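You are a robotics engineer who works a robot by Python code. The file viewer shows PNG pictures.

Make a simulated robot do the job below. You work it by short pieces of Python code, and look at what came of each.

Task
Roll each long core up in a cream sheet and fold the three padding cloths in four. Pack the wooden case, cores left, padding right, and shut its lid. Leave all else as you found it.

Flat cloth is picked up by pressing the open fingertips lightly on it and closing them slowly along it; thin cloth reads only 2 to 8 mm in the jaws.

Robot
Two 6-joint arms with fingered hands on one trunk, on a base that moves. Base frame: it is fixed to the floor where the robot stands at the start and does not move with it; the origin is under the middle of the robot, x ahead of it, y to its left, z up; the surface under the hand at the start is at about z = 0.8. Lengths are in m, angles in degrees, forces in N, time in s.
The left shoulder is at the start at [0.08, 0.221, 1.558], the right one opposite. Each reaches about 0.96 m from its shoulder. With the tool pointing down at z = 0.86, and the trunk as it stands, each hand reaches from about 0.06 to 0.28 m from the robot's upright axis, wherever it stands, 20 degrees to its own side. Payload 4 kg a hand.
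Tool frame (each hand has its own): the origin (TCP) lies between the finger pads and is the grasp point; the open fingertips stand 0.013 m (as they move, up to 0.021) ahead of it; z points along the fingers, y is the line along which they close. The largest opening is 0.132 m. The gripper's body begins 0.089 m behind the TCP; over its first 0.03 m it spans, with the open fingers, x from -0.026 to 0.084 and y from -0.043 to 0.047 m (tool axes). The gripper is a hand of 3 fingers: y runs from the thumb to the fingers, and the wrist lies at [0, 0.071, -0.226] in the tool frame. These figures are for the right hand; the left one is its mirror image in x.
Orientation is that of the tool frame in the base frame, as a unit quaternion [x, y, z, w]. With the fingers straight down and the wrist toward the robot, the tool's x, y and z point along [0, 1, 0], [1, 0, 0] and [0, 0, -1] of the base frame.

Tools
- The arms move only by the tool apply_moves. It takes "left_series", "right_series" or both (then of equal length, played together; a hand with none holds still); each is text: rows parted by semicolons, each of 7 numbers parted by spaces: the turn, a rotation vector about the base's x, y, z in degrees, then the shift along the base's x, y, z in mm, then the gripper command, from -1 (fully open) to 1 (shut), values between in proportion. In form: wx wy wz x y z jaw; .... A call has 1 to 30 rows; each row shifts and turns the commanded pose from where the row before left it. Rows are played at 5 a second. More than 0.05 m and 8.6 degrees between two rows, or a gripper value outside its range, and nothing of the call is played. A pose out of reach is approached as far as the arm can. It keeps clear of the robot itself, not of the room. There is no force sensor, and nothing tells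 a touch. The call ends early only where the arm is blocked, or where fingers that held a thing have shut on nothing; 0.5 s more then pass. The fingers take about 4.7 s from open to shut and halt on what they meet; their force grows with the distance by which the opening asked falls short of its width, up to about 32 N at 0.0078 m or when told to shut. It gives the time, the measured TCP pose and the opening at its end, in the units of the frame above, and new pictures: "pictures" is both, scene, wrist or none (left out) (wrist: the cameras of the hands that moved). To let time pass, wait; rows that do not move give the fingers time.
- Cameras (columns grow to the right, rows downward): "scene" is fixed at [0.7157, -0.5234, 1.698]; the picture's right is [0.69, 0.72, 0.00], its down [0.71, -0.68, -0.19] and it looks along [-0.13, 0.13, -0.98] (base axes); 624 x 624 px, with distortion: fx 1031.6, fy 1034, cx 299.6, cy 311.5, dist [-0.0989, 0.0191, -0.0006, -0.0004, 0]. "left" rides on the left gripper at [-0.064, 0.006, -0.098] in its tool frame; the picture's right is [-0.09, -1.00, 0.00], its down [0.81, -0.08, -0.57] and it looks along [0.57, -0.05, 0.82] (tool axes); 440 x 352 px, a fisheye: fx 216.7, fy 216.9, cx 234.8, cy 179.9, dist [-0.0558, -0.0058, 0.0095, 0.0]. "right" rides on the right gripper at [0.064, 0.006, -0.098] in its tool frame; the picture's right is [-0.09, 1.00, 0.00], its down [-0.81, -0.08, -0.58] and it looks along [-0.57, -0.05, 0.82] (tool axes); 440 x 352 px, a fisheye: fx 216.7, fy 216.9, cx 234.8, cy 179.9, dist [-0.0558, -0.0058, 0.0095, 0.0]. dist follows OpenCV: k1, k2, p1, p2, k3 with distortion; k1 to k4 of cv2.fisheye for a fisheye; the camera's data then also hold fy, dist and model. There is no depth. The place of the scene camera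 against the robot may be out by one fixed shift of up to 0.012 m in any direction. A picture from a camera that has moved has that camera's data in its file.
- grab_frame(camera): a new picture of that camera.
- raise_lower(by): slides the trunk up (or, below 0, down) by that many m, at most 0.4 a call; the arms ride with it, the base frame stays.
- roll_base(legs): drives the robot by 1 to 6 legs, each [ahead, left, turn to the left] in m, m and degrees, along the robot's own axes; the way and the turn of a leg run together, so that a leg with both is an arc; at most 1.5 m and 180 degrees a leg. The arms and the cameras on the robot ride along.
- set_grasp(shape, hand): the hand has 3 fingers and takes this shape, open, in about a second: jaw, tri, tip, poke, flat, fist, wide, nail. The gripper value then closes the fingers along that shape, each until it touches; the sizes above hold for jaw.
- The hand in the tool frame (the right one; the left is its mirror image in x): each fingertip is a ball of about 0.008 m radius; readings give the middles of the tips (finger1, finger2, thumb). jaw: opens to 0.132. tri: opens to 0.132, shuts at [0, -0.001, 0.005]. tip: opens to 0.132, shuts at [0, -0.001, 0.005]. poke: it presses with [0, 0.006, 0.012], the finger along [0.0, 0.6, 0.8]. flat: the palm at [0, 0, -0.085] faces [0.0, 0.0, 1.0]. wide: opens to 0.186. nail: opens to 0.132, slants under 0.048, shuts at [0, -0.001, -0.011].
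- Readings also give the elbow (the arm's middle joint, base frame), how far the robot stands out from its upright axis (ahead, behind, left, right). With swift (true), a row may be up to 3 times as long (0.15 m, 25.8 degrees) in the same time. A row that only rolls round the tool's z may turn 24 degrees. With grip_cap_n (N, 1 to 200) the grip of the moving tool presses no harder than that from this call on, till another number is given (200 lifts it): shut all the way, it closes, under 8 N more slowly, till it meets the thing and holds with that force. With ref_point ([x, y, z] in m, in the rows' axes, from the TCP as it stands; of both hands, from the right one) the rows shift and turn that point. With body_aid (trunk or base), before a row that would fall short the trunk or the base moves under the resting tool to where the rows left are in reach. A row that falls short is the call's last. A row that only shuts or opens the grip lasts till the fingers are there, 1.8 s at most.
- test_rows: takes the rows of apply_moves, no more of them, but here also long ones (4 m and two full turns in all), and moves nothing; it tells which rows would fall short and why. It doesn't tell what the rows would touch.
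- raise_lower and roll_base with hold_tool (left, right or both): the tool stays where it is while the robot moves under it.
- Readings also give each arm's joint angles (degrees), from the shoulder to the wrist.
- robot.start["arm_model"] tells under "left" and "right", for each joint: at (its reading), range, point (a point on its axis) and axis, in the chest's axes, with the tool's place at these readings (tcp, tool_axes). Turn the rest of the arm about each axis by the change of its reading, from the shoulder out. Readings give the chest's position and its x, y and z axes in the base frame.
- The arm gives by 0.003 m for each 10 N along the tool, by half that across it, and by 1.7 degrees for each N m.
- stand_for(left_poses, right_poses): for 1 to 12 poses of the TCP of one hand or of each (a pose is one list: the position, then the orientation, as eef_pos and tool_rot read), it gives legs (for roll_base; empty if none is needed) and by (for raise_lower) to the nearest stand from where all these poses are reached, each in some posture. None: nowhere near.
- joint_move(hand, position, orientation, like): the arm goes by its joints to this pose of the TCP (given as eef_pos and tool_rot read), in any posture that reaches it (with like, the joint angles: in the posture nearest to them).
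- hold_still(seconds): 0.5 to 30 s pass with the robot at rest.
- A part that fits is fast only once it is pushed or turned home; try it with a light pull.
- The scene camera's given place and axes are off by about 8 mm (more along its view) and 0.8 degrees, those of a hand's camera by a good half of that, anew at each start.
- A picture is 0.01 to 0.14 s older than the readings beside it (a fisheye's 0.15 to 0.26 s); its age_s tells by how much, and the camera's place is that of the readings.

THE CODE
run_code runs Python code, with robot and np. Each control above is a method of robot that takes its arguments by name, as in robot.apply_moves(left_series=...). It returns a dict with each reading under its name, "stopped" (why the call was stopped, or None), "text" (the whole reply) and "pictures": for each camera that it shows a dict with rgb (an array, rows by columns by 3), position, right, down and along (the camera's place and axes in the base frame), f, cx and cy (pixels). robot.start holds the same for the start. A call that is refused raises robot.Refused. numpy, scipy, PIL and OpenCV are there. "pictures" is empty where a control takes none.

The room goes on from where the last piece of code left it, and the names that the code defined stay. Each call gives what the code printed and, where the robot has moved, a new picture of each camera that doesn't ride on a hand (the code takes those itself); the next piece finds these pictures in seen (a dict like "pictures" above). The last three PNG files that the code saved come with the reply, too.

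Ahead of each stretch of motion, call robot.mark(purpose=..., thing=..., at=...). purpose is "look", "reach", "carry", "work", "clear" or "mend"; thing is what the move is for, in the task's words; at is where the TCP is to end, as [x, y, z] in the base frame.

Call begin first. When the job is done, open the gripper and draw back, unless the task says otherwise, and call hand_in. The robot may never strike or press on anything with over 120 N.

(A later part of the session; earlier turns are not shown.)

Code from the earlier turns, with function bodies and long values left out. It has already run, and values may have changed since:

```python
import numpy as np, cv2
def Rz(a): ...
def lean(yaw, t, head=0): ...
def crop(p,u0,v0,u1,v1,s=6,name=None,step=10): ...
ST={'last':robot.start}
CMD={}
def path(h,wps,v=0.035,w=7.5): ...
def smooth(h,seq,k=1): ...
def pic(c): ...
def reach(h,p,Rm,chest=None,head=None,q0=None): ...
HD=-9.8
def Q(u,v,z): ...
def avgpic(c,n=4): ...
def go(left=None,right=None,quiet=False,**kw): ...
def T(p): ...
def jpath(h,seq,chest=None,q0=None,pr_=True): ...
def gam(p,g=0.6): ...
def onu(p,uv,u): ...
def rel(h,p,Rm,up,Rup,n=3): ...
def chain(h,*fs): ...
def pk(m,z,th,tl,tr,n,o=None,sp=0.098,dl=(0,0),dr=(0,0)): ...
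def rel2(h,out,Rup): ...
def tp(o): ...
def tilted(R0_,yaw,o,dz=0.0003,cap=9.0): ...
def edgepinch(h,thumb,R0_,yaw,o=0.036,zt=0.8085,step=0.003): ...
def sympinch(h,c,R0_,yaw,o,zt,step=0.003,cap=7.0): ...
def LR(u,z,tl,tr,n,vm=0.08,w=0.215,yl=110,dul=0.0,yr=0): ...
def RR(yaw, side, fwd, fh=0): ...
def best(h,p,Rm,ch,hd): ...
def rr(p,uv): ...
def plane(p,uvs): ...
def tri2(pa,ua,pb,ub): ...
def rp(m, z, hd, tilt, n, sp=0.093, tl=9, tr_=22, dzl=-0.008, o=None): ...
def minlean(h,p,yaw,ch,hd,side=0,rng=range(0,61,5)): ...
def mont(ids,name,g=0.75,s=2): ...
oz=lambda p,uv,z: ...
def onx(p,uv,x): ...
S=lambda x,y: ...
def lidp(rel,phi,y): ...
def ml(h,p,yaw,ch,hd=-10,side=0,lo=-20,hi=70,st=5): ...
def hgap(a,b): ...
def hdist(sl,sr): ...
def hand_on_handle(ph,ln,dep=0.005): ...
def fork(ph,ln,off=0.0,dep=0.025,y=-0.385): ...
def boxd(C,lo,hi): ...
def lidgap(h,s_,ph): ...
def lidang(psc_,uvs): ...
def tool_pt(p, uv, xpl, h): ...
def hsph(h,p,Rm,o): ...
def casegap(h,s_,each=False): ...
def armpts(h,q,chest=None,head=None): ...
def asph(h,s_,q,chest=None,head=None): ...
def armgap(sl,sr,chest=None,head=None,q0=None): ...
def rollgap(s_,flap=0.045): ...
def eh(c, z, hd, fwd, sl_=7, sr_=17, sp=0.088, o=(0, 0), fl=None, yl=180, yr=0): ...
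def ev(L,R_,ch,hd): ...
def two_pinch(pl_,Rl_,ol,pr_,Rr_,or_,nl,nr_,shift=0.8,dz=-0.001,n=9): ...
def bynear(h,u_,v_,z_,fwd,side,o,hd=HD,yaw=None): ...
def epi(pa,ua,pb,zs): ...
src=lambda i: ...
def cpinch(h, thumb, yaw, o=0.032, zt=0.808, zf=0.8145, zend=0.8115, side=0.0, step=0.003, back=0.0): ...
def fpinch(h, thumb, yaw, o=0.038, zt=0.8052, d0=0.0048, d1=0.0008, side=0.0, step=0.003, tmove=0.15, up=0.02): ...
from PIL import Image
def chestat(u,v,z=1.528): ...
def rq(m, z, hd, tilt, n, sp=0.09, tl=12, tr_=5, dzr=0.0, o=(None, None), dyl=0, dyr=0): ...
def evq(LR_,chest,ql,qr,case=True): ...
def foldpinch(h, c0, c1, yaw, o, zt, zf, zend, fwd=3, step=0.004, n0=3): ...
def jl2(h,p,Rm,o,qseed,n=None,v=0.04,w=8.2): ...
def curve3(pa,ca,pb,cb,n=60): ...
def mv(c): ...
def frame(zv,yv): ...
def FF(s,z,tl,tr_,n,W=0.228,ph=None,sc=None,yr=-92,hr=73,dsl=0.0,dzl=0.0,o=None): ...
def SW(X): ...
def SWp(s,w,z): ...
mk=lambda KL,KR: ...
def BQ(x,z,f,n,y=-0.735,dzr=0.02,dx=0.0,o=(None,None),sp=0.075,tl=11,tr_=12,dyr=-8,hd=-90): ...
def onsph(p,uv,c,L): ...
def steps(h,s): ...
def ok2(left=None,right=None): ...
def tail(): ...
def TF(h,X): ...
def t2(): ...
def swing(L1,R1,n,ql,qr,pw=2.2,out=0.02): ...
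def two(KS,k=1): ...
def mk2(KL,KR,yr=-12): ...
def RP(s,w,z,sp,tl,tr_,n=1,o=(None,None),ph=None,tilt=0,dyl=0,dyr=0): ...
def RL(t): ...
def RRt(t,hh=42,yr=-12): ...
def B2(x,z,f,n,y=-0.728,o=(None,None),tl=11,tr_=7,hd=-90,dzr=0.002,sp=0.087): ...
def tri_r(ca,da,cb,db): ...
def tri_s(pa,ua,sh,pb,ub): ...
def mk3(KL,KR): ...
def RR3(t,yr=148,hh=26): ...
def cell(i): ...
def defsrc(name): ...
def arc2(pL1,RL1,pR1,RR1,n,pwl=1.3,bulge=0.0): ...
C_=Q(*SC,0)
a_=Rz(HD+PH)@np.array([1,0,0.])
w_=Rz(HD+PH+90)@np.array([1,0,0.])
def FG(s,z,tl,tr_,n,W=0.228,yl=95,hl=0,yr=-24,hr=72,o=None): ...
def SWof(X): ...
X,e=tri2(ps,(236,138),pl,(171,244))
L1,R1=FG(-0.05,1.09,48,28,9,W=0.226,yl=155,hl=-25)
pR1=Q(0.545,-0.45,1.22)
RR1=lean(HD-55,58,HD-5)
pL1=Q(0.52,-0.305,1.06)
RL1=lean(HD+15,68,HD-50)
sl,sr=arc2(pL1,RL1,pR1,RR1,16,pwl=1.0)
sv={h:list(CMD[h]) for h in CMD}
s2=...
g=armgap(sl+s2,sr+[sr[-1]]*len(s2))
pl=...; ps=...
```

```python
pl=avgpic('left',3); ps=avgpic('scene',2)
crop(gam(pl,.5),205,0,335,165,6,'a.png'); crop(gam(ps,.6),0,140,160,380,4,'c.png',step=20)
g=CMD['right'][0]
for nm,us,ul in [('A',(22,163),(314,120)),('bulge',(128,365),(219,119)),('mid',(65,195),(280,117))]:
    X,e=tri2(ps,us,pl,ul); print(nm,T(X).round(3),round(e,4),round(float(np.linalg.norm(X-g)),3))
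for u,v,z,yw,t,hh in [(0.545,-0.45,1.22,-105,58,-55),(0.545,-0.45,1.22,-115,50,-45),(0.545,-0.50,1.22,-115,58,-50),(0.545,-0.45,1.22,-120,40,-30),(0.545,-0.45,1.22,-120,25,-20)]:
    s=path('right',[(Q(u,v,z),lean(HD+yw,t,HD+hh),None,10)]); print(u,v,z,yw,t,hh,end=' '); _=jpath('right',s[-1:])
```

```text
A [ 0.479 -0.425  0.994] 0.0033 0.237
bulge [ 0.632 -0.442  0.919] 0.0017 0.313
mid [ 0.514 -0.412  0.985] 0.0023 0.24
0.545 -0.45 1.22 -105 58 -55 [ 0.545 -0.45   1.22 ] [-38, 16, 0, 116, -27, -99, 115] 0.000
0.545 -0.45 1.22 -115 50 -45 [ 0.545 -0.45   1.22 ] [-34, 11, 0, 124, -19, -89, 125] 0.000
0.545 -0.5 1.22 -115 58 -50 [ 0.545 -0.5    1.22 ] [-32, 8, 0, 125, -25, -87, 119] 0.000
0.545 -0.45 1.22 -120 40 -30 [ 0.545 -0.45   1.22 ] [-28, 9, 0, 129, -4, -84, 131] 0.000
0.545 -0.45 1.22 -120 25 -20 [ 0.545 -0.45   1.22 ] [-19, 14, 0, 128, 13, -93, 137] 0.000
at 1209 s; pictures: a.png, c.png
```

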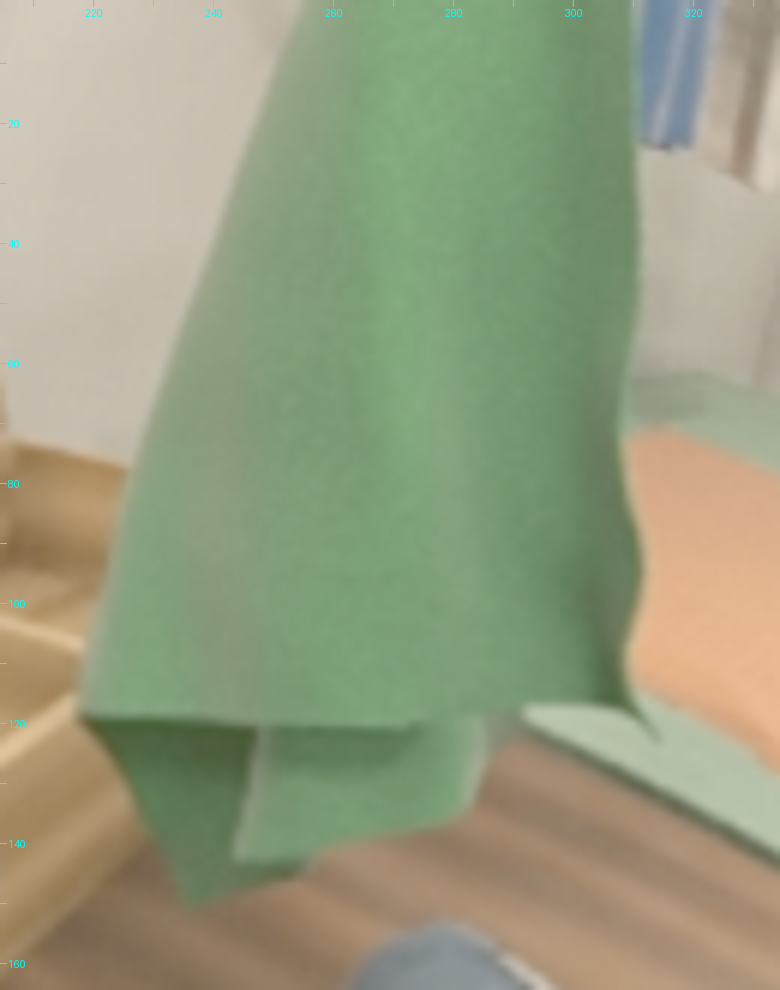

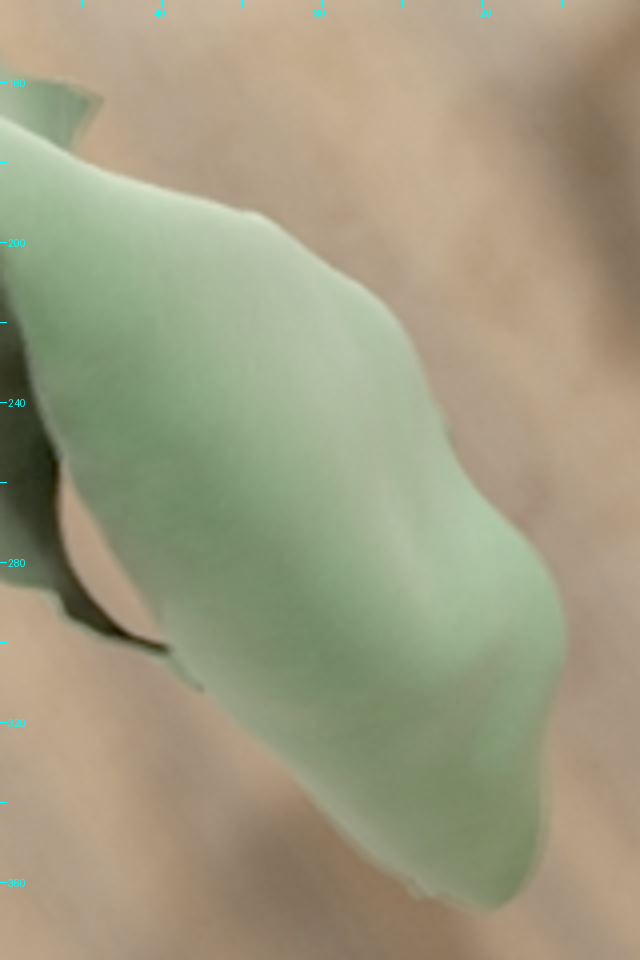

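```python
sr=path('right',[(Q(0.555,-0.46,1.22),lean(HD-100,58,HD-50),None,10)])
pLv=Q(0.478,-0.36,1.01); RLv=lean(HD-38+90,82,HD-38)
sl=smooth('left',path('left',[(Q(0.468,-0.30,1.018),lean(HD+45,81,HD-45),0.03,4),(pLv,RLv,0.028,6)]),1)
_=jpath('left',sl[-1:]); g=armgap(sl,sr); print(g.min())
robot.mark(purpose='reach',thing='green padding cloth corner',at=pLv.tolist())
if ok2(sl,sr) and g.min()>0.012:
    r=go(sl,sr); robot.hold_still(seconds=1.5)
    pl=avgpic('left',4); ps=avgpic('scene',2)
    crop(gam(pl,.5),160,20,320,210,5,'a.png'); crop(gam(ps,.6),0,80,200,400,3,'c.png',step=20)
```

```text
[ 0.478 -0.36   1.01 ] [-1, -14, 0, 91, 87, -76, -7] 0.000
0.166
10 rows: every row is in reach
left fingertips at the last pose, as now bent (base frame): [[0.429, -0.423, 1.021], [0.427, -0.421, 0.997], [0.392, -0.453, 1.009]]
right fingertips at the last pose, as now bent (base frame): [[0.475, -0.554, 1.227], [0.457, -0.555, 1.211], [0.47, -0.546, 1.215]]
t 1212.5 stopped None base [-0.0699, -0.3782, -9.5] chest z 1.5282
left [ 0.4086 -0.4338  1.0103] err mm [-1.1  2.3  0.3] ang 0.3 open 0.0269 q [0, -15, 0, 92, 87, -77, -7]
right [ 0.4671 -0.5489  1.2178] err mm [-1.5 -1.1 -2.2] ang 0.4 open 0.0031 q [-36, 14, 0, 119, -24, -98, 110]
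at 1218 s; pictures: scene, a.png, c.png
```

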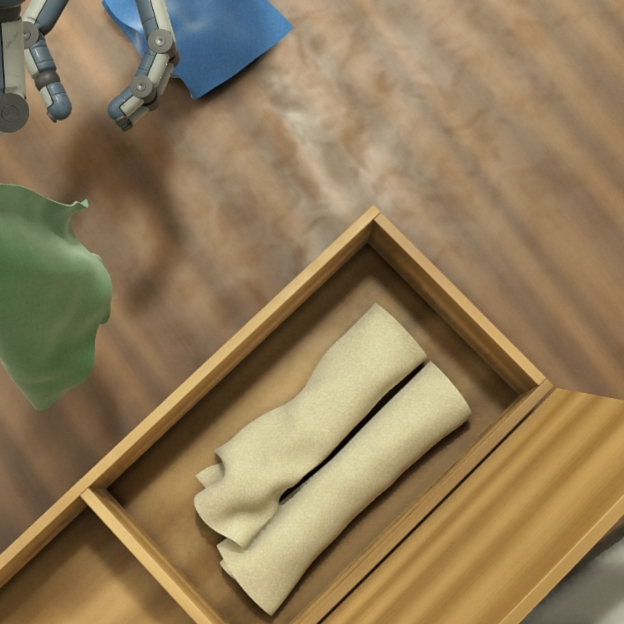

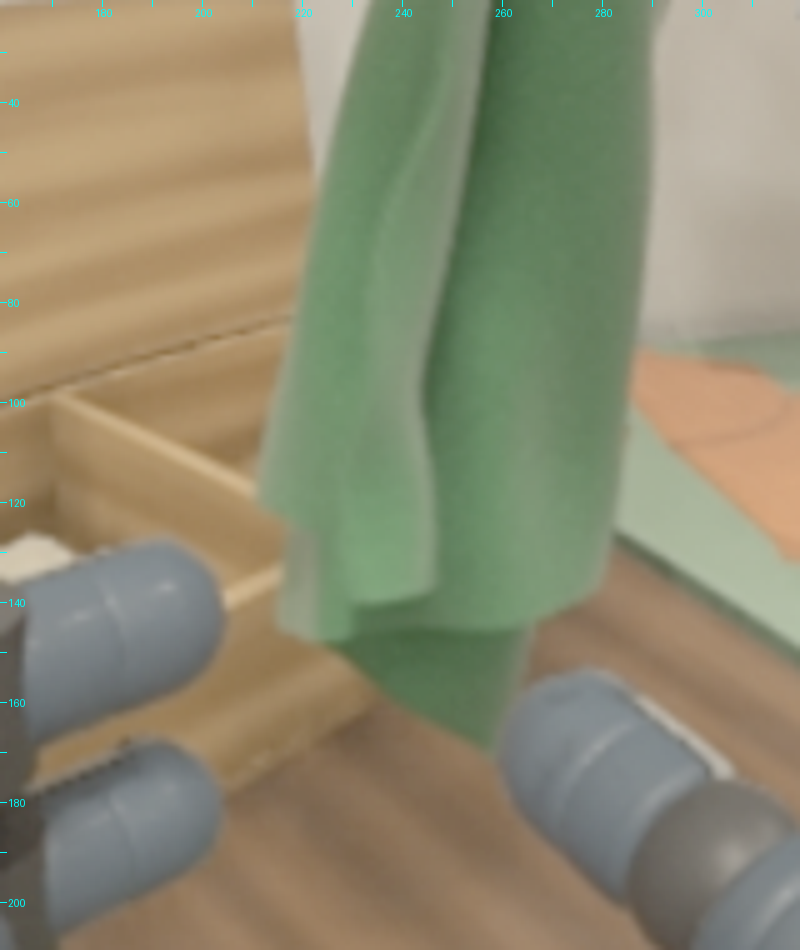

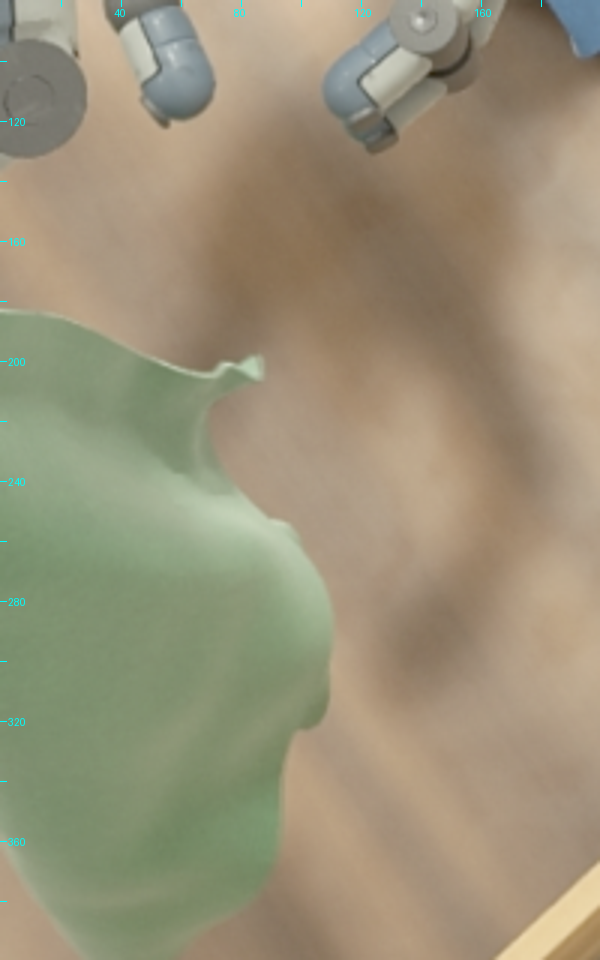

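```python
for nm,us,ul in [('A',(87,202),(229.5,142)),('curl',(69,214),(246,136)),('edge',(66,204),(234,75)),('edge',(40,192),(240,50))]:
    X,e=tri2(ps,us,pl,ul); print(nm,T(X).round(3),round(e,4),TF('left',X),round(float(np.linalg.norm(X-CMD['right'][0])),3))
crop(gam(pl,.7),205,50,270,160,9,'a.png',step=10)
```

```text
A [ 0.53  -0.4    0.985] 0.0025 [[0.0154 0.0006 0.0679]] 0.244
curl [ 0.53  -0.416  0.986] 0.0004 [[ 0.0131 -0.0123  0.0777]] 0.239
edge [ 0.544 -0.41   1.038] 0.0054 [[-0.0397  0.0007  0.0779]] 0.189
edge [ 0.539 -0.416  1.061] 0.0148 [[-0.0624 -0.0064  0.0747]] 0.165
at 1218 s; pictures: a.png
```

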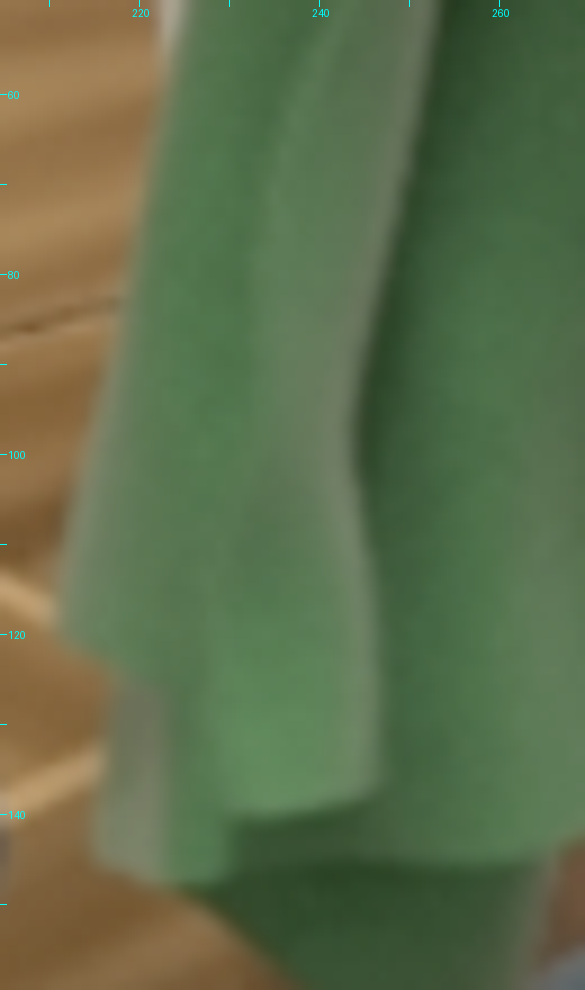

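```python
p,Rm,_=CMD['left']; pt=p+Rm@np.array([-0.001,-0.008,0.079]); Rn=lean(HD-46+90,84,HD-46)
sl=smooth('left',path('left',[(pt-Rn@np.array([0,-0.003,0.035]),Rn,0.028,4),(pt,None,0.026,4),(None,None,None,1)]),1)
robot.mark(purpose='reach',thing='green padding cloth corner',at=pt.tolist())
if ok2(sl,None):
    r=go(sl,None); pl=avgpic('left',3); ps=pic('scene'); crop(gam(pl,.6),170,80,300,230,6,'a.png'); crop(gam(ps,.6),0,120,160,280,5,'c.png',step=20)
```

```text
9 rows: every row is in reach
left fingertips at the last pose, as now bent (base frame): [[0.476, -0.49, 1.011], [0.475, -0.488, 0.987], [0.438, -0.513, 0.999]]
t 1220.6 stopped None base [-0.0699, -0.3782, -9.5] chest z 1.5282
left [ 0.4544 -0.4973  0.9998] err mm [-2.1  2.2 -0.2] ang 0.2 open 0.0254 q [-6, -1, 0, 76, 88, -79, -11]
right [ 0.467  -0.5483  1.2181] err mm [-1.6 -0.5 -1.9] ang 0.4 open 0.0031 q [-36, 14, 0, 119, -24, -98, 110]
at 1223 s; pictures: scene, a.png, c.png
```

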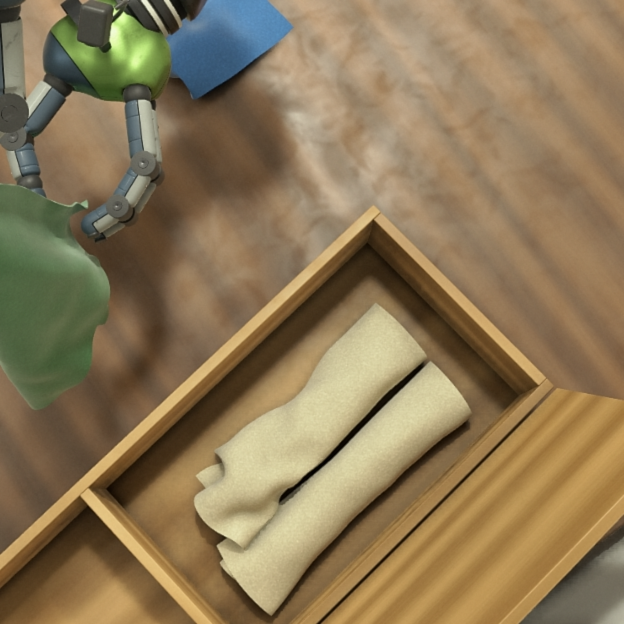

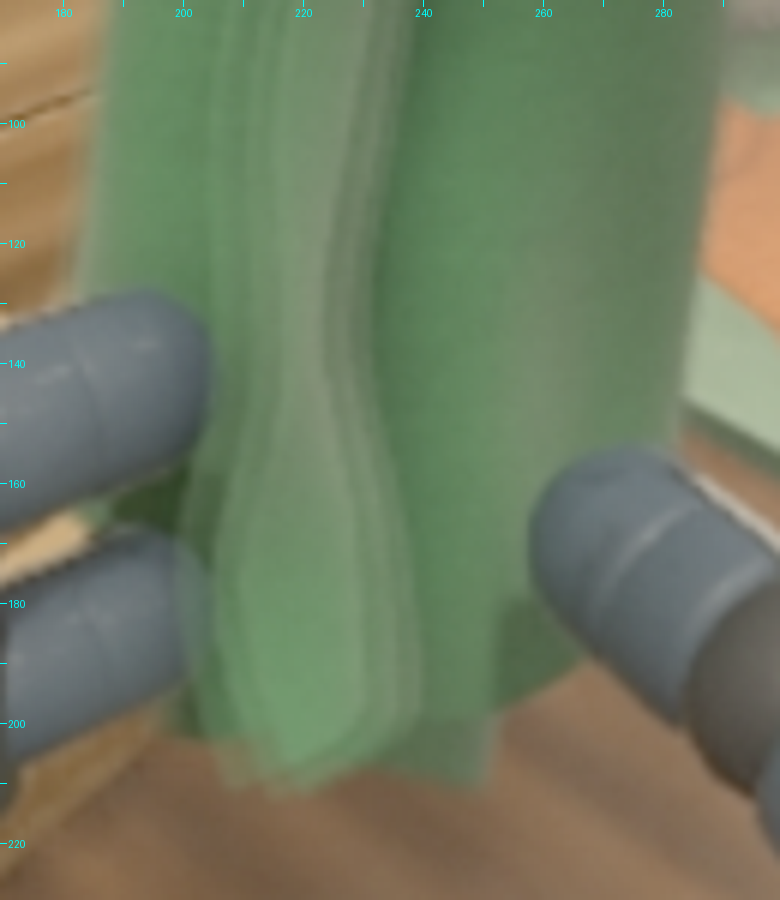

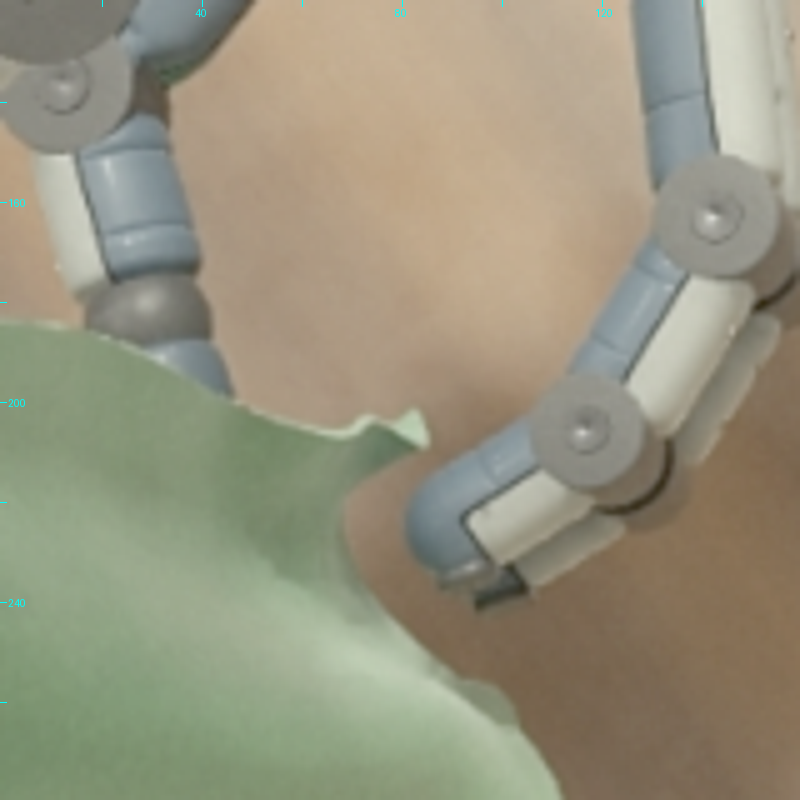

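```python
p,Rm,_=CMD['left']; pt=p+Rm@np.array([0.001,0.002,0.005])
sl=path('left',[(pt,None,0.02,2),(None,None,0.0,4),(None,None,None,2)])
r=go(sl,None); robot.hold_still(seconds=0.5); pl=avgpic('left',3); crop(gam(pl,.6),170,80,300,230,6,'a.png'); print(np.linalg.norm(CMD['left'][0]-CMD['right'][0]))
```

```text
t 1230.2 stopped None base [-0.0699, -0.3782, -9.5] chest z 1.5282
left [ 0.4595 -0.5002  0.9982] err mm [-1.4  2.2 -0.3] ang 0.2 open 0.0065 q [-7, 0, 0, 74, 88, -79, -11]
right [ 0.4671 -0.5484  1.218 ] err mm [-1.5 -0.6 -2. ] ang 0.4 open 0.0031 q [-36, 14, 0, 119, -24, -98, 110]
0.2262414554906845
at 1233 s; pictures: scene, a.png
```

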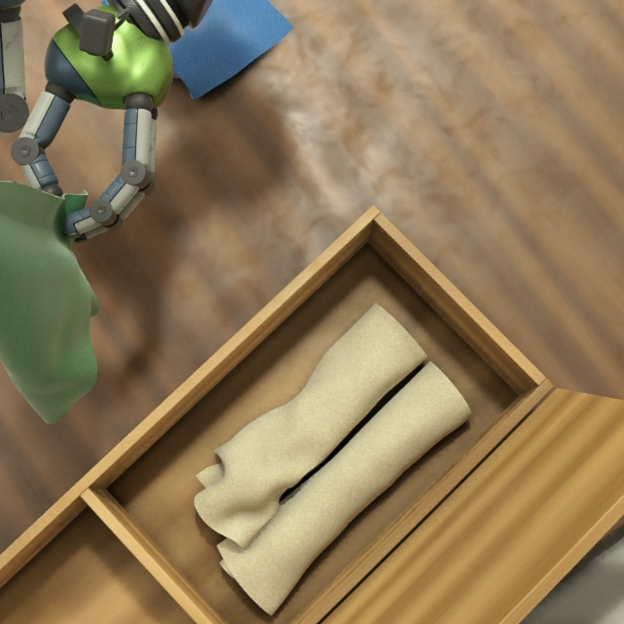

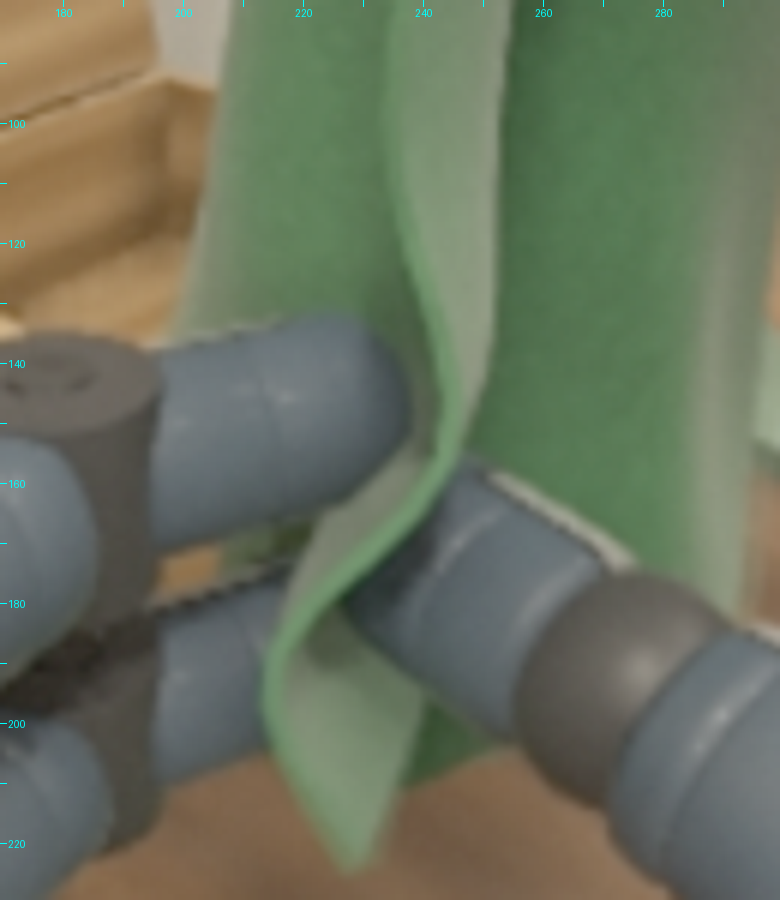

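```python
L1,R1=FF(-0.058,1.095,54,28,1,yr=-24,hr=72,W=0.23)
sl,sr=swing(L1,R1,18,[-10,0,0,110,-10,-100,-20],[-2,-26,0,142,49,-99,79])
_=jpath('left',sl[::4]+sl[-1:]); _=jpath('right',sr[::4]+sr[-1:]); g=armgap(sl,sr); print(g.min())
robot.mark(purpose='work',thing='green padding cloth',at=L1[0].tolist())
if ok2(sl,sr) and g.min()>0.012:
    r=go(sl,sr); robot.hold_still(seconds=1.5)
    pl=avgpic('left',2); pr=avgpic('right',2); ps=pic('scene')
    Image.fromarray(np.hstack([gam(pl)['rgb'],gam(pr)['rgb']])).resize((1760,704),Image.LANCZOS).save('b.png')
```

```text
[ 0.544 -0.416  0.998] [-6, 3, 0, 72, 83, -81, -14] 0.000
[ 0.571 -0.4    1.   ] [-4, 10, 0, 72, 63, -89, -23] 0.000
[ 0.595 -0.367  1.027] [-2, 13, 0, 81, 44, -96, -29] 0.000
[ 0.572 -0.347  1.073] [-5, 8, 0, 102, 26, -103, -30] 0.000
[ 0.527 -0.34   1.094] [-14, 0, 0, 119, 5, -104, -29] 0.000
[ 0.522 -0.34   1.095] [-17, -2, 0, 120, -1, -103, -28] 0.000
[ 0.558 -0.461  1.22 ] [-34, 15, 0, 119, -19, -99, 108] 0.000
[ 0.548 -0.475  1.213] [-27, 15, 0, 123, -4, -108, 102] 0.000
[ 0.491 -0.5    1.178] [-19, 6, 0, 133, 14, -112, 99] 0.000
[ 0.413 -0.503  1.122] [-12, -11, 0, 139, 30, -105, 93] 0.000
[ 0.357 -0.494  1.096] [-3, -23, 0, 141, 46, -100, 82] 0.000
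[ 0.351 -0.494  1.095] [1, -25, 0, 141, 50, -100, 78] 0.000
0.126
18 rows: every row is in reach
left fingertips at the last pose, as now bent (base frame): [[0.448, -0.433, 1.096], [0.467, -0.419, 1.099], [0.453, -0.419, 1.09]]
right fingertips at the last pose, as now bent (base frame): [[0.273, -0.55, 1.096], [0.252, -0.554, 1.083], [0.26, -0.542, 1.092]]
t 1238.2 stopped None base [-0.0699, -0.3782, -9.5] chest z 1.5283
left [ 0.4542 -0.4219  1.0949] err mm [-2.   1.9 -0.1] ang 0.2 open 0.0028 q [-17, -3, 0, 122, -1, -103, -29]
right [ 0.2594 -0.5476  1.0924] err mm [-2.2 -1.3 -2.6] ang 0.2 open 0.003 q [0, -26, 0, 142, 50, -100, 78]
at 1243 s; pictures: scene, b.png
```

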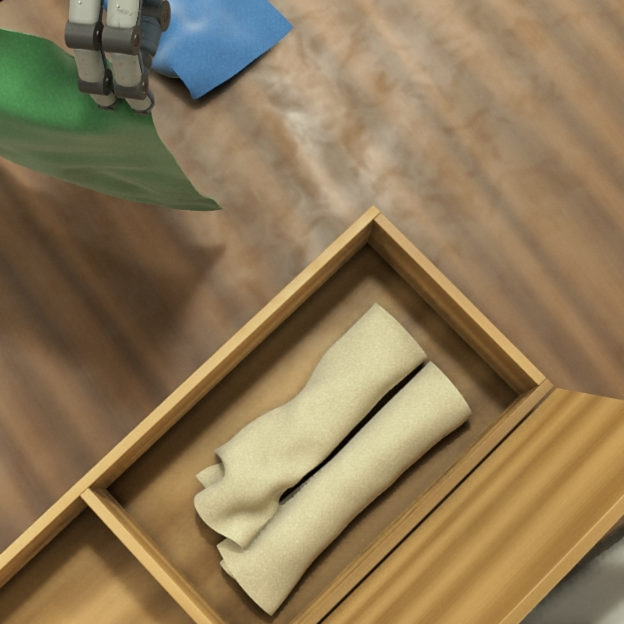

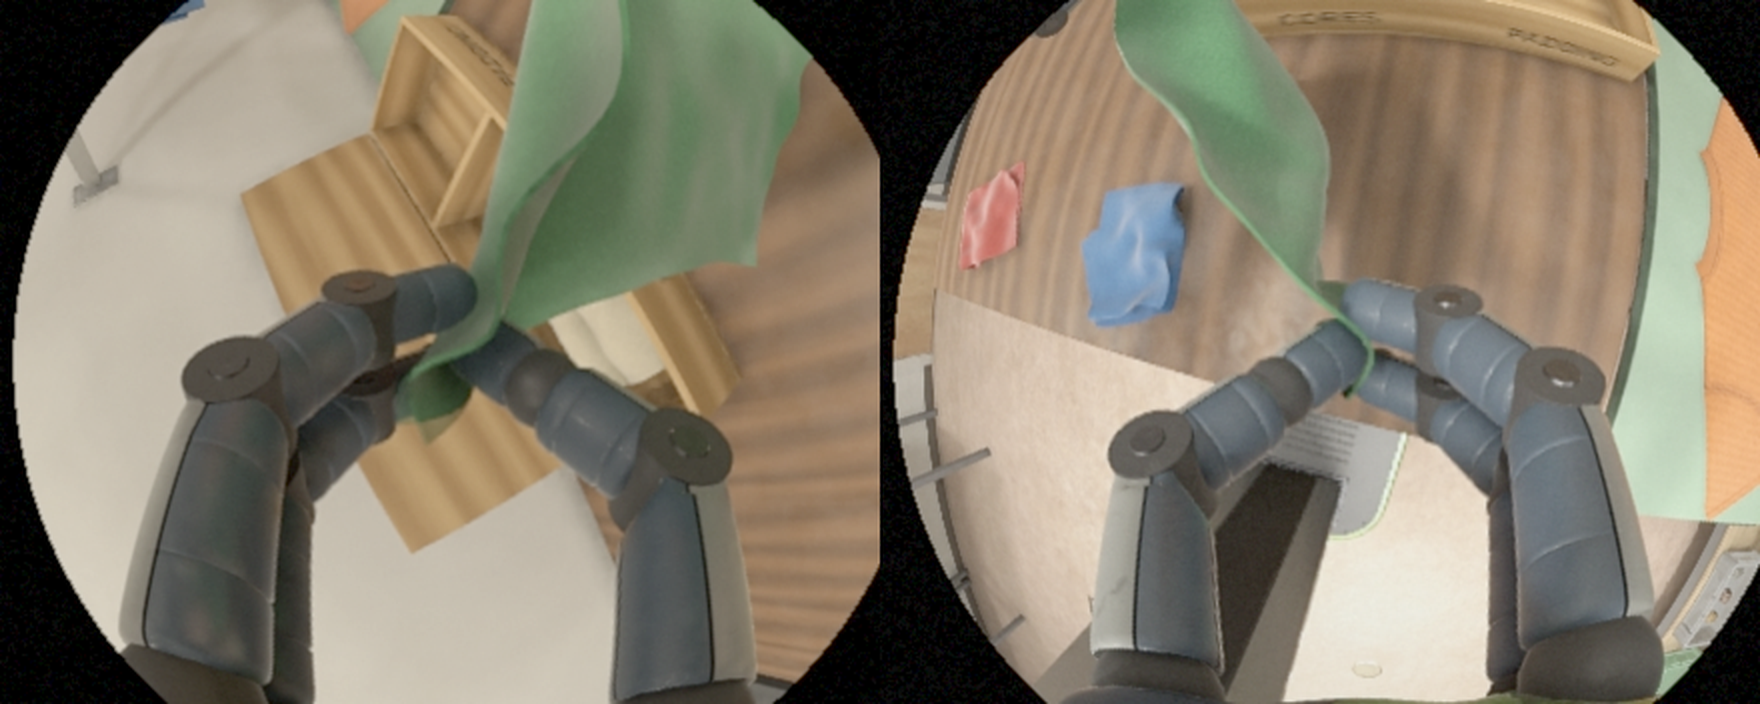

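```python
for n in ['jpath','chestat','rq','armgap','leg_to','base','trunk','casegap']: print(defsrc(n))
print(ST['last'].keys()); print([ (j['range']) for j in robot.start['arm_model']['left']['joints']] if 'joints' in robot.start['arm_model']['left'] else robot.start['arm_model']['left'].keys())
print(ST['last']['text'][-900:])
```

```text
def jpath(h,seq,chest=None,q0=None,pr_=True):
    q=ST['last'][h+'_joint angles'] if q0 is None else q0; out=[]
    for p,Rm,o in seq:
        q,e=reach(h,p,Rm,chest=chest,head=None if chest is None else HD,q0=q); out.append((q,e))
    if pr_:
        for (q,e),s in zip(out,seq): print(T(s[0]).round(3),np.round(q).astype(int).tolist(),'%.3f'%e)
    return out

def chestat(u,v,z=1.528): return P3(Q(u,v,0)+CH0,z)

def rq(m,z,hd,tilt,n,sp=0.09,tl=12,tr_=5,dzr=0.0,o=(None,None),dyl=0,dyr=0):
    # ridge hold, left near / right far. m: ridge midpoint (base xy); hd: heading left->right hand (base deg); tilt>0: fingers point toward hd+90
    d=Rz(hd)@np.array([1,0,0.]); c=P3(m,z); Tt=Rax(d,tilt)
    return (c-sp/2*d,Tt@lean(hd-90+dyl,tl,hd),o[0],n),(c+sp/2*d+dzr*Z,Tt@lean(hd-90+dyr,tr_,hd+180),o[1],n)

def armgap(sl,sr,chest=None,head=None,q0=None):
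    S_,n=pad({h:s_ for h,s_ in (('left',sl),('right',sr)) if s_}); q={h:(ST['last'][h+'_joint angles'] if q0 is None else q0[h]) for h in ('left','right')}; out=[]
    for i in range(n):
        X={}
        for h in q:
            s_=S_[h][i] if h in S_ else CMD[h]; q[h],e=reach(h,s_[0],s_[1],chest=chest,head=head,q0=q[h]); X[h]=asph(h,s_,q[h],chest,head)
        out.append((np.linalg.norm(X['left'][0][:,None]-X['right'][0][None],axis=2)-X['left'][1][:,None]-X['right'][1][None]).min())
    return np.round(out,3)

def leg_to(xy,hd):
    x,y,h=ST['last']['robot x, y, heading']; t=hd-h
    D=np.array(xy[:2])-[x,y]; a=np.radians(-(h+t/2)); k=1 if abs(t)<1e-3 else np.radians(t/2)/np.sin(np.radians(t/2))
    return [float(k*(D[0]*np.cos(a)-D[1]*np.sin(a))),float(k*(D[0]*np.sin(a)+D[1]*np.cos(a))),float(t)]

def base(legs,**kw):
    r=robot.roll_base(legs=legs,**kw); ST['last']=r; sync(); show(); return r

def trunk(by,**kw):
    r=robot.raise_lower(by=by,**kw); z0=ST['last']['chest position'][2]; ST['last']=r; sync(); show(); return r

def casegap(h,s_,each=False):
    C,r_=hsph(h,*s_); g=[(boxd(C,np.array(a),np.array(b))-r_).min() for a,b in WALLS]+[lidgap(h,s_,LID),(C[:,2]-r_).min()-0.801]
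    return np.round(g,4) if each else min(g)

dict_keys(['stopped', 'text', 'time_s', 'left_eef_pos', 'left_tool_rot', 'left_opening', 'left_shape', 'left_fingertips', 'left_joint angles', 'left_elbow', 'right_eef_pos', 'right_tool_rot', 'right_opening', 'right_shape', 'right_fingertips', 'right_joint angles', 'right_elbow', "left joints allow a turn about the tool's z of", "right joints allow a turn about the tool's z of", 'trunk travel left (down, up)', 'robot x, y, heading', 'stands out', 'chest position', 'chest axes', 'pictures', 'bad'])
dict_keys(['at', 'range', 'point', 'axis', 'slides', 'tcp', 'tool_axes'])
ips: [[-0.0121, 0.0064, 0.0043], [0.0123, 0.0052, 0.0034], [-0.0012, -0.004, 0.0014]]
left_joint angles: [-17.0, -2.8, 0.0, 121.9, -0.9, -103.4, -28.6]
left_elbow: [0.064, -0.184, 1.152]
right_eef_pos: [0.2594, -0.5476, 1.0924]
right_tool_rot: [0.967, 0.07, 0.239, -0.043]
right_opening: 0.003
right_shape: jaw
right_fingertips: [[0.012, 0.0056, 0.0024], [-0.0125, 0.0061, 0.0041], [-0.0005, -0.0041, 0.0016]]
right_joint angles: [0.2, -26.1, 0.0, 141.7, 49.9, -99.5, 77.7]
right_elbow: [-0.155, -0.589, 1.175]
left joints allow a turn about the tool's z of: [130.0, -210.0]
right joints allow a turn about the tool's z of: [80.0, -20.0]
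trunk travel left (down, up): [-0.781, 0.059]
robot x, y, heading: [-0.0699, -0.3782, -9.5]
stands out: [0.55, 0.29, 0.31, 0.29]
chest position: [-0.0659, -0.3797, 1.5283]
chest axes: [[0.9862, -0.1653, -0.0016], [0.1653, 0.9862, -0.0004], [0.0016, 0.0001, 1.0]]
at 1243 s; pictures: none, as the robot has not moved
```

```python
print(robot.start['arm_model']['left']['range'],robot.start['arm_model']['right']['range'])
def FE(s,z,tl,tr_,n,W=0.23,ph=-90,sc=(0.349,-0.445),yl=0,hl=10,yr=-24,hr=72,o=None):
    a=Rz(HD+ph)@np.array([1,0,0.]); w=Rz(HD+ph+90)@np.array([1,0,0.]); c=Q(sc[0],sc[1],z)+s*a
    return (c+W/2*w,lean(HD+ph+yl,tl,HD+ph+hl),o,n),(c-W/2*w,lean(HD+ph+yr,tr_,HD+ph+hr),o,n)
keys=[(-0.06,1.095,54,28),(-0.025,1.046,42,26),(0.035,0.99,32,24),(0.096,0.92,26,22),(0.055,0.868,24,20),(-0.02,0.824,20,16)]
ql0=[-17,-3,0,122,-1,-103,-60]; qr0=[0,-26,0,142,50,-100,110]
for bu,bv,cz in [(-0.15,-0.385,1.528),(-0.2,-0.385,1.528),(-0.2,-0.30,1.528),(-0.2,-0.385,1.47),(-0.25,-0.385,1.47),(-0.15,-0.30,1.528)]:
  for hl in (10,35):
    ch=chestat(bu,bv,cz); KS=[FE(*k,1,hl=hl) for k in keys]
    L=jpath('left',[k[0][:3] for k in KS],chest=ch,q0=ql0,pr_=False); R=jpath('right',[k[1][:3] for k in KS],chest=ch,q0=qr0,pr_=False)
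    print(bu,bv,cz,hl,'L',[round(e,3) for q,e in L],np.round(L[0][0]).astype(int).tolist(),np.round(L[3][0]).astype(int).tolist(),'R',[round(e,3) for q,e in R],np.round(R[0][0]).astype(int).tolist())
```

```text
[[-107.0, 107.0], [-66.0, 124.0], [0.0, 0.0], [2.0, 147.0], [-164.0, 164.0], [-115.0, 115.0], [-172.0, 172.0]] [[-107.0, 107.0], [-66.0, 124.0], [0.0, 0.0], [2.0, 147.0], [-164.0, 164.0], [-115.0, 115.0], [-172.0, 172.0]]
-0.15 -0.385 1.528 10 L [np.float64(0.0), np.float64(0.0), np.float64(0.0), np.float64(0.007), np.float64(0.023), np.float64(0.028)] [-10, 22, 0, 89, 11, -100, -74] [-34, 48, 0, 23, -15, -76, -51] R [np.float64(0.0), np.float64(0.0), np.float64(0.0), np.float64(0.0), np.float64(0.0), np.float64(0.0)] [-46, -15, 0, 134, -6, -70, 150]
-0.15 -0.385 1.528 35 L [np.float64(0.0), np.float64(0.0), np.float64(0.0), np.float64(0.0), np.float64(0.005), np.float64(0.014)] [-17, 11, 0, 103, -6, -86, -64] [-37, 42, 0, 31, -24, -77, -41] R [np.float64(0.0), np.float64(0.0), np.float64(0.0), np.float64(0.0), np.float64(0.0), np.float64(0.0)] [-46, -15, 0, 134, -6, -70, 150]
-0.2 -0.385 1.528 10 L [np.float64(0.0), np.float64(0.0), np.float64(0.0), np.float64(0.045), np.float64(0.059), np.float64(0.064)] [-9, 30, 0, 77, 11, -96, -76] [-31, 59, 0, 3, -15, -66, -51] R [np.float64(0.0), np.float64(0.0), np.float64(0.0), np.float64(0.0), np.float64(0.0), np.float64(0.0)] [-39, -9, 0, 129, 0, -70, 143]
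-0.2 -0.385 1.528 35 L [np.float64(0.0), np.float64(0.0), np.float64(0.0), np.float64(0.027), np.float64(0.042), np.float64(0.049)] [-15, 18, 0, 93, -5, -83, -65] [-35, 48, 0, 22, -23, -72, -43] R [np.float64(0.0), np.float64(0.0), np.float64(0.0), np.float64(0.0), np.float64(0.0), np.float64(0.0)] [-39, -9, 0, 129, 0, -70, 143]
-0.2 -0.3 1.528 10 L [np.float64(0.0), np.float64(0.0), np.float64(0.013), np.float64(0.085), np.float64(0.095), np.float64(0.094)] [-17, 33, 0, 71, 10, -92, -68] [-37, 51, 0, 22, -13, -78, -48] R [np.float64(0.0), np.float64(0.0), np.float64(0.0), np.float64(0.0), np.float64(0.0), np.float64(0.0)] [-24, -16, 0, 135, 12, -71, 129]
-0.2 -0.3 1.528 35 L [np.float64(0.0), np.float64(0.0), np.float64(0.0), np.float64(0.071), np.float64(0.081), np.float64(0.082)] [-24, 22, 0, 87, -9, -82, -56] [-40, 60, 0, 2, -23, -65, -35] R [np.float64(0.0), np.float64(0.0), np.float64(0.0), np.float64(0.0), np.float64(0.0), np.float64(0.0)] [-24, -16, 0, 135, 12, -71, 129]
-0.2 -0.385 1.47 10 L [np.float64(0.0), np.float64(0.0), np.float64(0.0), np.float64(0.019), np.float64(0.029), np.float64(0.031)] [-9, 32, 0, 83, 12, -104, -74] [-31, 54, 0, 22, -14, -80, -54] R [np.float64(0.0), np.float64(0.0), np.float64(0.0), np.float64(0.0), np.float64(0.0), np.float64(0.0)] [-39, -4, 0, 135, 0, -81, 143]
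-0.2 -0.385 1.47 35 L [np.float64(0.0), np.float64(0.0), np.float64(0.0), np.float64(0.0), np.float64(0.016), np.float64(0.015)] [-15, 21, 0, 99, -5, -92, -66] [-35, 52, 0, 24, -24, -77, -45] R [np.float64(0.0), np.float64(0.0), np.float64(0.0), np.float64(0.0), np.float64(0.0), np.float64(0.0)] [-39, -4, 0, 135, 0, -81, 143]
-0.25 -0.385 1.47 10 L [np.float64(0.0), np.float64(0.0), np.float64(0.0), np.float64(0.054), np.float64(0.063), np.float64(0.066)] [-8, 40, 0, 69, 12, -98, -76] [-29, 52, 0, 28, -14, -83, -57] R [np.float64(0.0), np.float64(0.0), np.float64(0.0), np.float64(0.0), np.float64(0.0), np.float64(0.0)] [-34, 2, 0, 128, 4, -81, 139]
-0.25 -0.385 1.47 35 L [np.float64(0.0), np.float64(0.0), np.float64(0.0), np.float64(0.04), np.float64(0.05), np.float64(0.055)] [-13, 28, 0, 88, -4, -88, -67] [-32, 60, 0, 10, -24, -70, -44] R [np.float64(0.0), np.float64(0.0), np.float64(0.0), np.float64(0.0), np.float64(0.0), np.float64(0.0)] [-34, 2, 0, 128, 4, -81, 139]
-0.15 -0.3 1.528 10 L [np.float64(0.0), np.float64(0.0), np.float64(0.0), np.float64(0.053), np.float64(0.062), np.float64(0.062)] [-19, 25, 0, 84, 9, -97, -66] [-40, 59, 0, 4, -14, -69, -43] R [np.float64(0.0), np.float64(0.0), np.float64(0.0), np.float64(0.0), np.float64(0.0), np.float64(0.0)] [-30, -24, 0, 141, 8, -68, 134]
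-0.15 -0.3 1.528 35 L [np.float64(0.0), np.float64(0.0), np.float64(0.0), np.float64(0.039), np.float64(0.049), np.float64(0.049)] [-27, 16, 0, 97, -10, -86, -55] [-43, 49, 0, 22, -22, -76, -35] R [np.float64(0.0), np.float64(0.0), np.float64(0.0), np.float64(0.0), np.float64(0.0), np.float64(0.0)] [-30, -24, 0, 141, 8, -68, 134]
at 1243 s; pictures: none, as the robot has not moved
```

```python
for bu,bv,cz in [(-0.12,-0.385,1.48),(-0.12,-0.43,1.48),(-0.15,-0.43,1.46),(-0.2,-0.43,1.46)]:
  ch=chestat(bu,bv,cz); KS=[FE(*k,1,hl=22) for k in keys]
  L=jpath('left',[k[0][:3] for k in KS],chest=ch,q0=ql0,pr_=False); R=jpath('right',[k[1][:3] for k in KS],chest=ch,q0=qr0,pr_=False)
  print(bu,bv,cz,'fold L',max(e for q,e in L).round(3),np.round(L[4][0]).astype(int).tolist(),'R',max(e for q,e in R).round(3),np.round(R[0][0]).astype(int).tolist(),np.round(R[-1][0]).astype(int).tolist())
  for tilt,u,z in ((55,0.19,0.80),(55,0.23,0.80),(40,0.23,0.805),(30,0.30,1.0),(28,0.35,1.08)):
    a,b=rq(Q(u,-0.468,0)[:2],z,HD-90,tilt,1,sp=0.095,tl=11,tr_=9)
    for sd in (1,-1):
        ql,el=reach('left',a[0],a[1],chest=ch,head=HD,q0=[0,-10,0,70,30,-80,sd*150]); qr,er=reach('right',b[0],b[1],chest=ch,head=HD,q0=[0,-10,0,70,30,-80,sd*150])
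        print('   ',tilt,u,z,sd,np.round(ql).astype(int).tolist(),'%.3f'%el,np.round(qr).astype(int).tolist(),'%.3f'%er)
```

```text
-0.12 -0.385 1.48 fold L 0.0 [-34, 33, 0, 49, -19, -86, -51] R 0.0 [-51, -14, 0, 142, -10, -80, 153] [-35, -22, 0, 105, 15, -41, 136]
    55 0.19 0.8 1 [-87, -11, 0, 64, 79, 84, 134] 0.000 [-81, -31, 0, 76, 75, 83, 142] 0.000
    55 0.19 0.8 -1 [-87, -11, 0, 64, -101, -84, -46] 0.000 [-76, -36, 0, 83, 72, 78, -172] 0.257
    55 0.23 0.8 1 [-77, -10, 0, 64, 73, 76, 136] 0.000 [-27, -31, 0, 74, 164, -50, -7] 0.144
    55 0.23 0.8 -1 [-77, -10, 0, 64, -107, -76, -44] 0.000 [-43, -31, 0, 79, 44, 57, -172] 0.186
    40 0.23 0.805 1 [-81, 3, 0, 71, -87, -70, 172] 0.657 [-36, -33, 0, 91, 56, 35, 142] 0.000
    40 0.23 0.805 -1 [-71, -16, 0, 81, -93, -61, -58] 0.000 [-36, -33, 0, 91, -124, -35, -38] 0.000
    30 0.3 1.0 1 [-54, -9, 0, 122, -50, -61, 172] 0.362 [-18, -31, 0, 133, -18, -34, 172] 0.195
    30 0.3 1.0 -1 [-52, -16, 0, 120, -52, -54, -115] 0.000 [-17, -32, 0, 131, -19, -30, -152] 0.000
    28 0.35 1.08 1 [-44, -2, 0, 127, -36, -66, 172] 0.270 [-13, -18, 0, 138, -7, -52, 172] 0.127
    28 0.35 1.08 -1 [-43, -6, 0, 126, -37, -61, -136] 0.000 [-13, -19, 0, 137, -7, -50, -165] 0.000
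-0.12 -0.43 1.48 fold L 0.0 [-30, 27, 0, 58, -19, -88, -56] R 0.0 [-57, -8, 0, 137, -14, -81, 157] [-44, -17, 0, 101, 6, -40, 149]
    55 0.19 0.8 1 [-87, -17, 0, 69, 79, 84, 136] 0.000 [-85, -26, 0, 74, 78, 85, 138] 0.000
    55 0.19 0.8 -1 [-87, -17, 0, 69, -101, -84, -44] 0.000 [-85, -26, 0, 74, -102, -85, -42] 0.000
    55 0.23 0.8 1 [-74, -16, 0, 68, 70, 74, 138] 0.000 [-64, -25, 0, 73, 63, 70, 143] 0.000
    55 0.23 0.8 -1 [-74, -16, 0, 68, -110, -74, -42] 0.000 [-64, -25, 0, 73, -117, -70, -37] 0.000
    40 0.23 0.805 1 [-66, -22, 0, 85, 84, 57, 124] 0.000 [-53, -30, 0, 89, 74, 47, 130] 0.000
    40 0.23 0.805 -1 [-66, -22, 0, 85, -96, -57, -56] 0.000 [-53, -30, 0, 89, -106, -48, -50] 0.000
    30 0.3 1.0 1 [-48, -15, 0, 127, -45, -56, 172] 0.343 [-33, -25, 0, 132, -35, -44, 172] 0.286
    30 0.3 1.0 -1 [-45, -21, 0, 124, -48, -48, -120] 0.000 [-30, -29, 0, 129, -37, -37, -133] 0.000
    28 0.35 1.08 1 [-37, -7, 0, 131, -30, -62, 172] 0.245 [-24, -15, 0, 136, -18, -56, 172] 0.183
    28 0.35 1.08 -1 [-37, -11, 0, 130, -31, -58, -141] 0.000 [-23, -17, 0, 136, -19, -53, -154] 0.000
-0.15 -0.43 1.46 fold L 0.0 [-29, 32, 0, 53, -19, -88, -57] R 0.0 [-52, -3, 0, 136, -10, -84, 152] [-39, -15, 0, 103, 10, -45, 143]
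    55 0.19 0.8 1 [-77, -19, 0, 75, 73, 75, 134] 0.000 [-69, -28, 0, 79, 68, 72, 138] 0.000
    55 0.19 0.8 -1 [-77, -19, 0, 75, -107, -75, -46] 0.000 [-69, -28, 0, 79, -112, -72, -42] 0.000
    55 0.23 0.8 1 [-65, -17, 0, 73, 65, 66, 137] 0.000 [-52, -25, 0, 78, 55, 59, 144] 0.000
    55 0.23 0.8 -1 [-65, -17, 0, 74, -115, -66, -43] 0.000 [-52, -25, 0, 78, -125, -59, -36] 0.000
    40 0.23 0.805 1 [-73, -7, 0, 87, -84, -63, 172] 0.615 [-43, -29, 0, 93, 72, 38, 127] 0.000
    40 0.23 0.805 -1 [-58, -21, 0, 88, -97, -49, -60] 0.000 [-43, -29, 0, 93, -108, -38, -53] 0.000
    30 0.3 1.0 1 [-42, -12, 0, 127, -39, -54, 172] 0.306 [-27, -21, 0, 131, -27, -45, 172] 0.239
    30 0.3 1.0 -1 [-40, -17, 0, 124, -41, -48, -128] 0.000 [-26, -24, 0, 129, -28, -40, -143] 0.000
    28 0.35 1.08 1 [-34, -2, 0, 130, -26, -63, 172] 0.221 [-21, -9, 0, 135, -15, -59, 172] 0.162
    28 0.35 1.08 -1 [-33, -5, 0, 129, -26, -60, -146] 0.000 [-21, -11, 0, 134, -15, -57, -158] 0.000
-0.2 -0.43 1.46 fold L 0.0 [-26, 45, 0, 29, -20, -77, -56] R 0.0 [-45, 2, 0, 131, -5, -83, 147] [-34, -9, 0, 97, 15, -47, 136]
    55 0.19 0.8 1 [-62, -17, 0, 73, 63, 64, 138] 0.000 [-48, -24, 0, 78, 52, 57, 146] 0.000
    55 0.19 0.8 -1 [-62, -17, 0, 73, -117, -64, -42] 0.000 [-48, -24, 0, 78, -128, -57, -34] 0.000
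    55 0.23 0.8 1 [-53, -14, 0, 71, 56, 57, 142] 0.000 [-38, -21, 0, 76, 42, 49, 152] 0.000
    55 0.23 0.8 -1 [-53, -14, 0, 71, -124, -57, -38] 0.000 [-38, -21, 0, 76, -138, -49, -28] 0.000
    40 0.23 0.805 1 [-65, -4, 0, 85, -85, -55, 172] 0.610 [-33, -24, 0, 90, 65, 28, 130] 0.000
    40 0.23 0.805 -1 [-47, -17, 0, 85, -102, -39, -59] 0.000 [-33, -23, 0, 90, -115, -28, -50] 0.000
    30 0.3 1.0 1 [-35, -7, 0, 121, -33, -50, 172] 0.274 [-22, -15, 0, 125, -20, -43, 172] 0.201
    30 0.3 1.0 -1 [-34, -11, 0, 119, -34, -45, -135] 0.000 [-21, -16, 0, 124, -21, -40, -150] 0.000
    28 0.35 1.08 1 [-29, 3, 0, 123, -22, -61, 172] 0.203 [-18, -2, 0, 127, -11, -58, 172] 0.146
    28 0.35 1.08 -1 [-29, 1, 0, 122, -22, -58, -150] 0.000 [-18, -3, 0, 127, -12, -56, -161] 0.000
at 1243 s; pictures: none, as the robot has not moved
```

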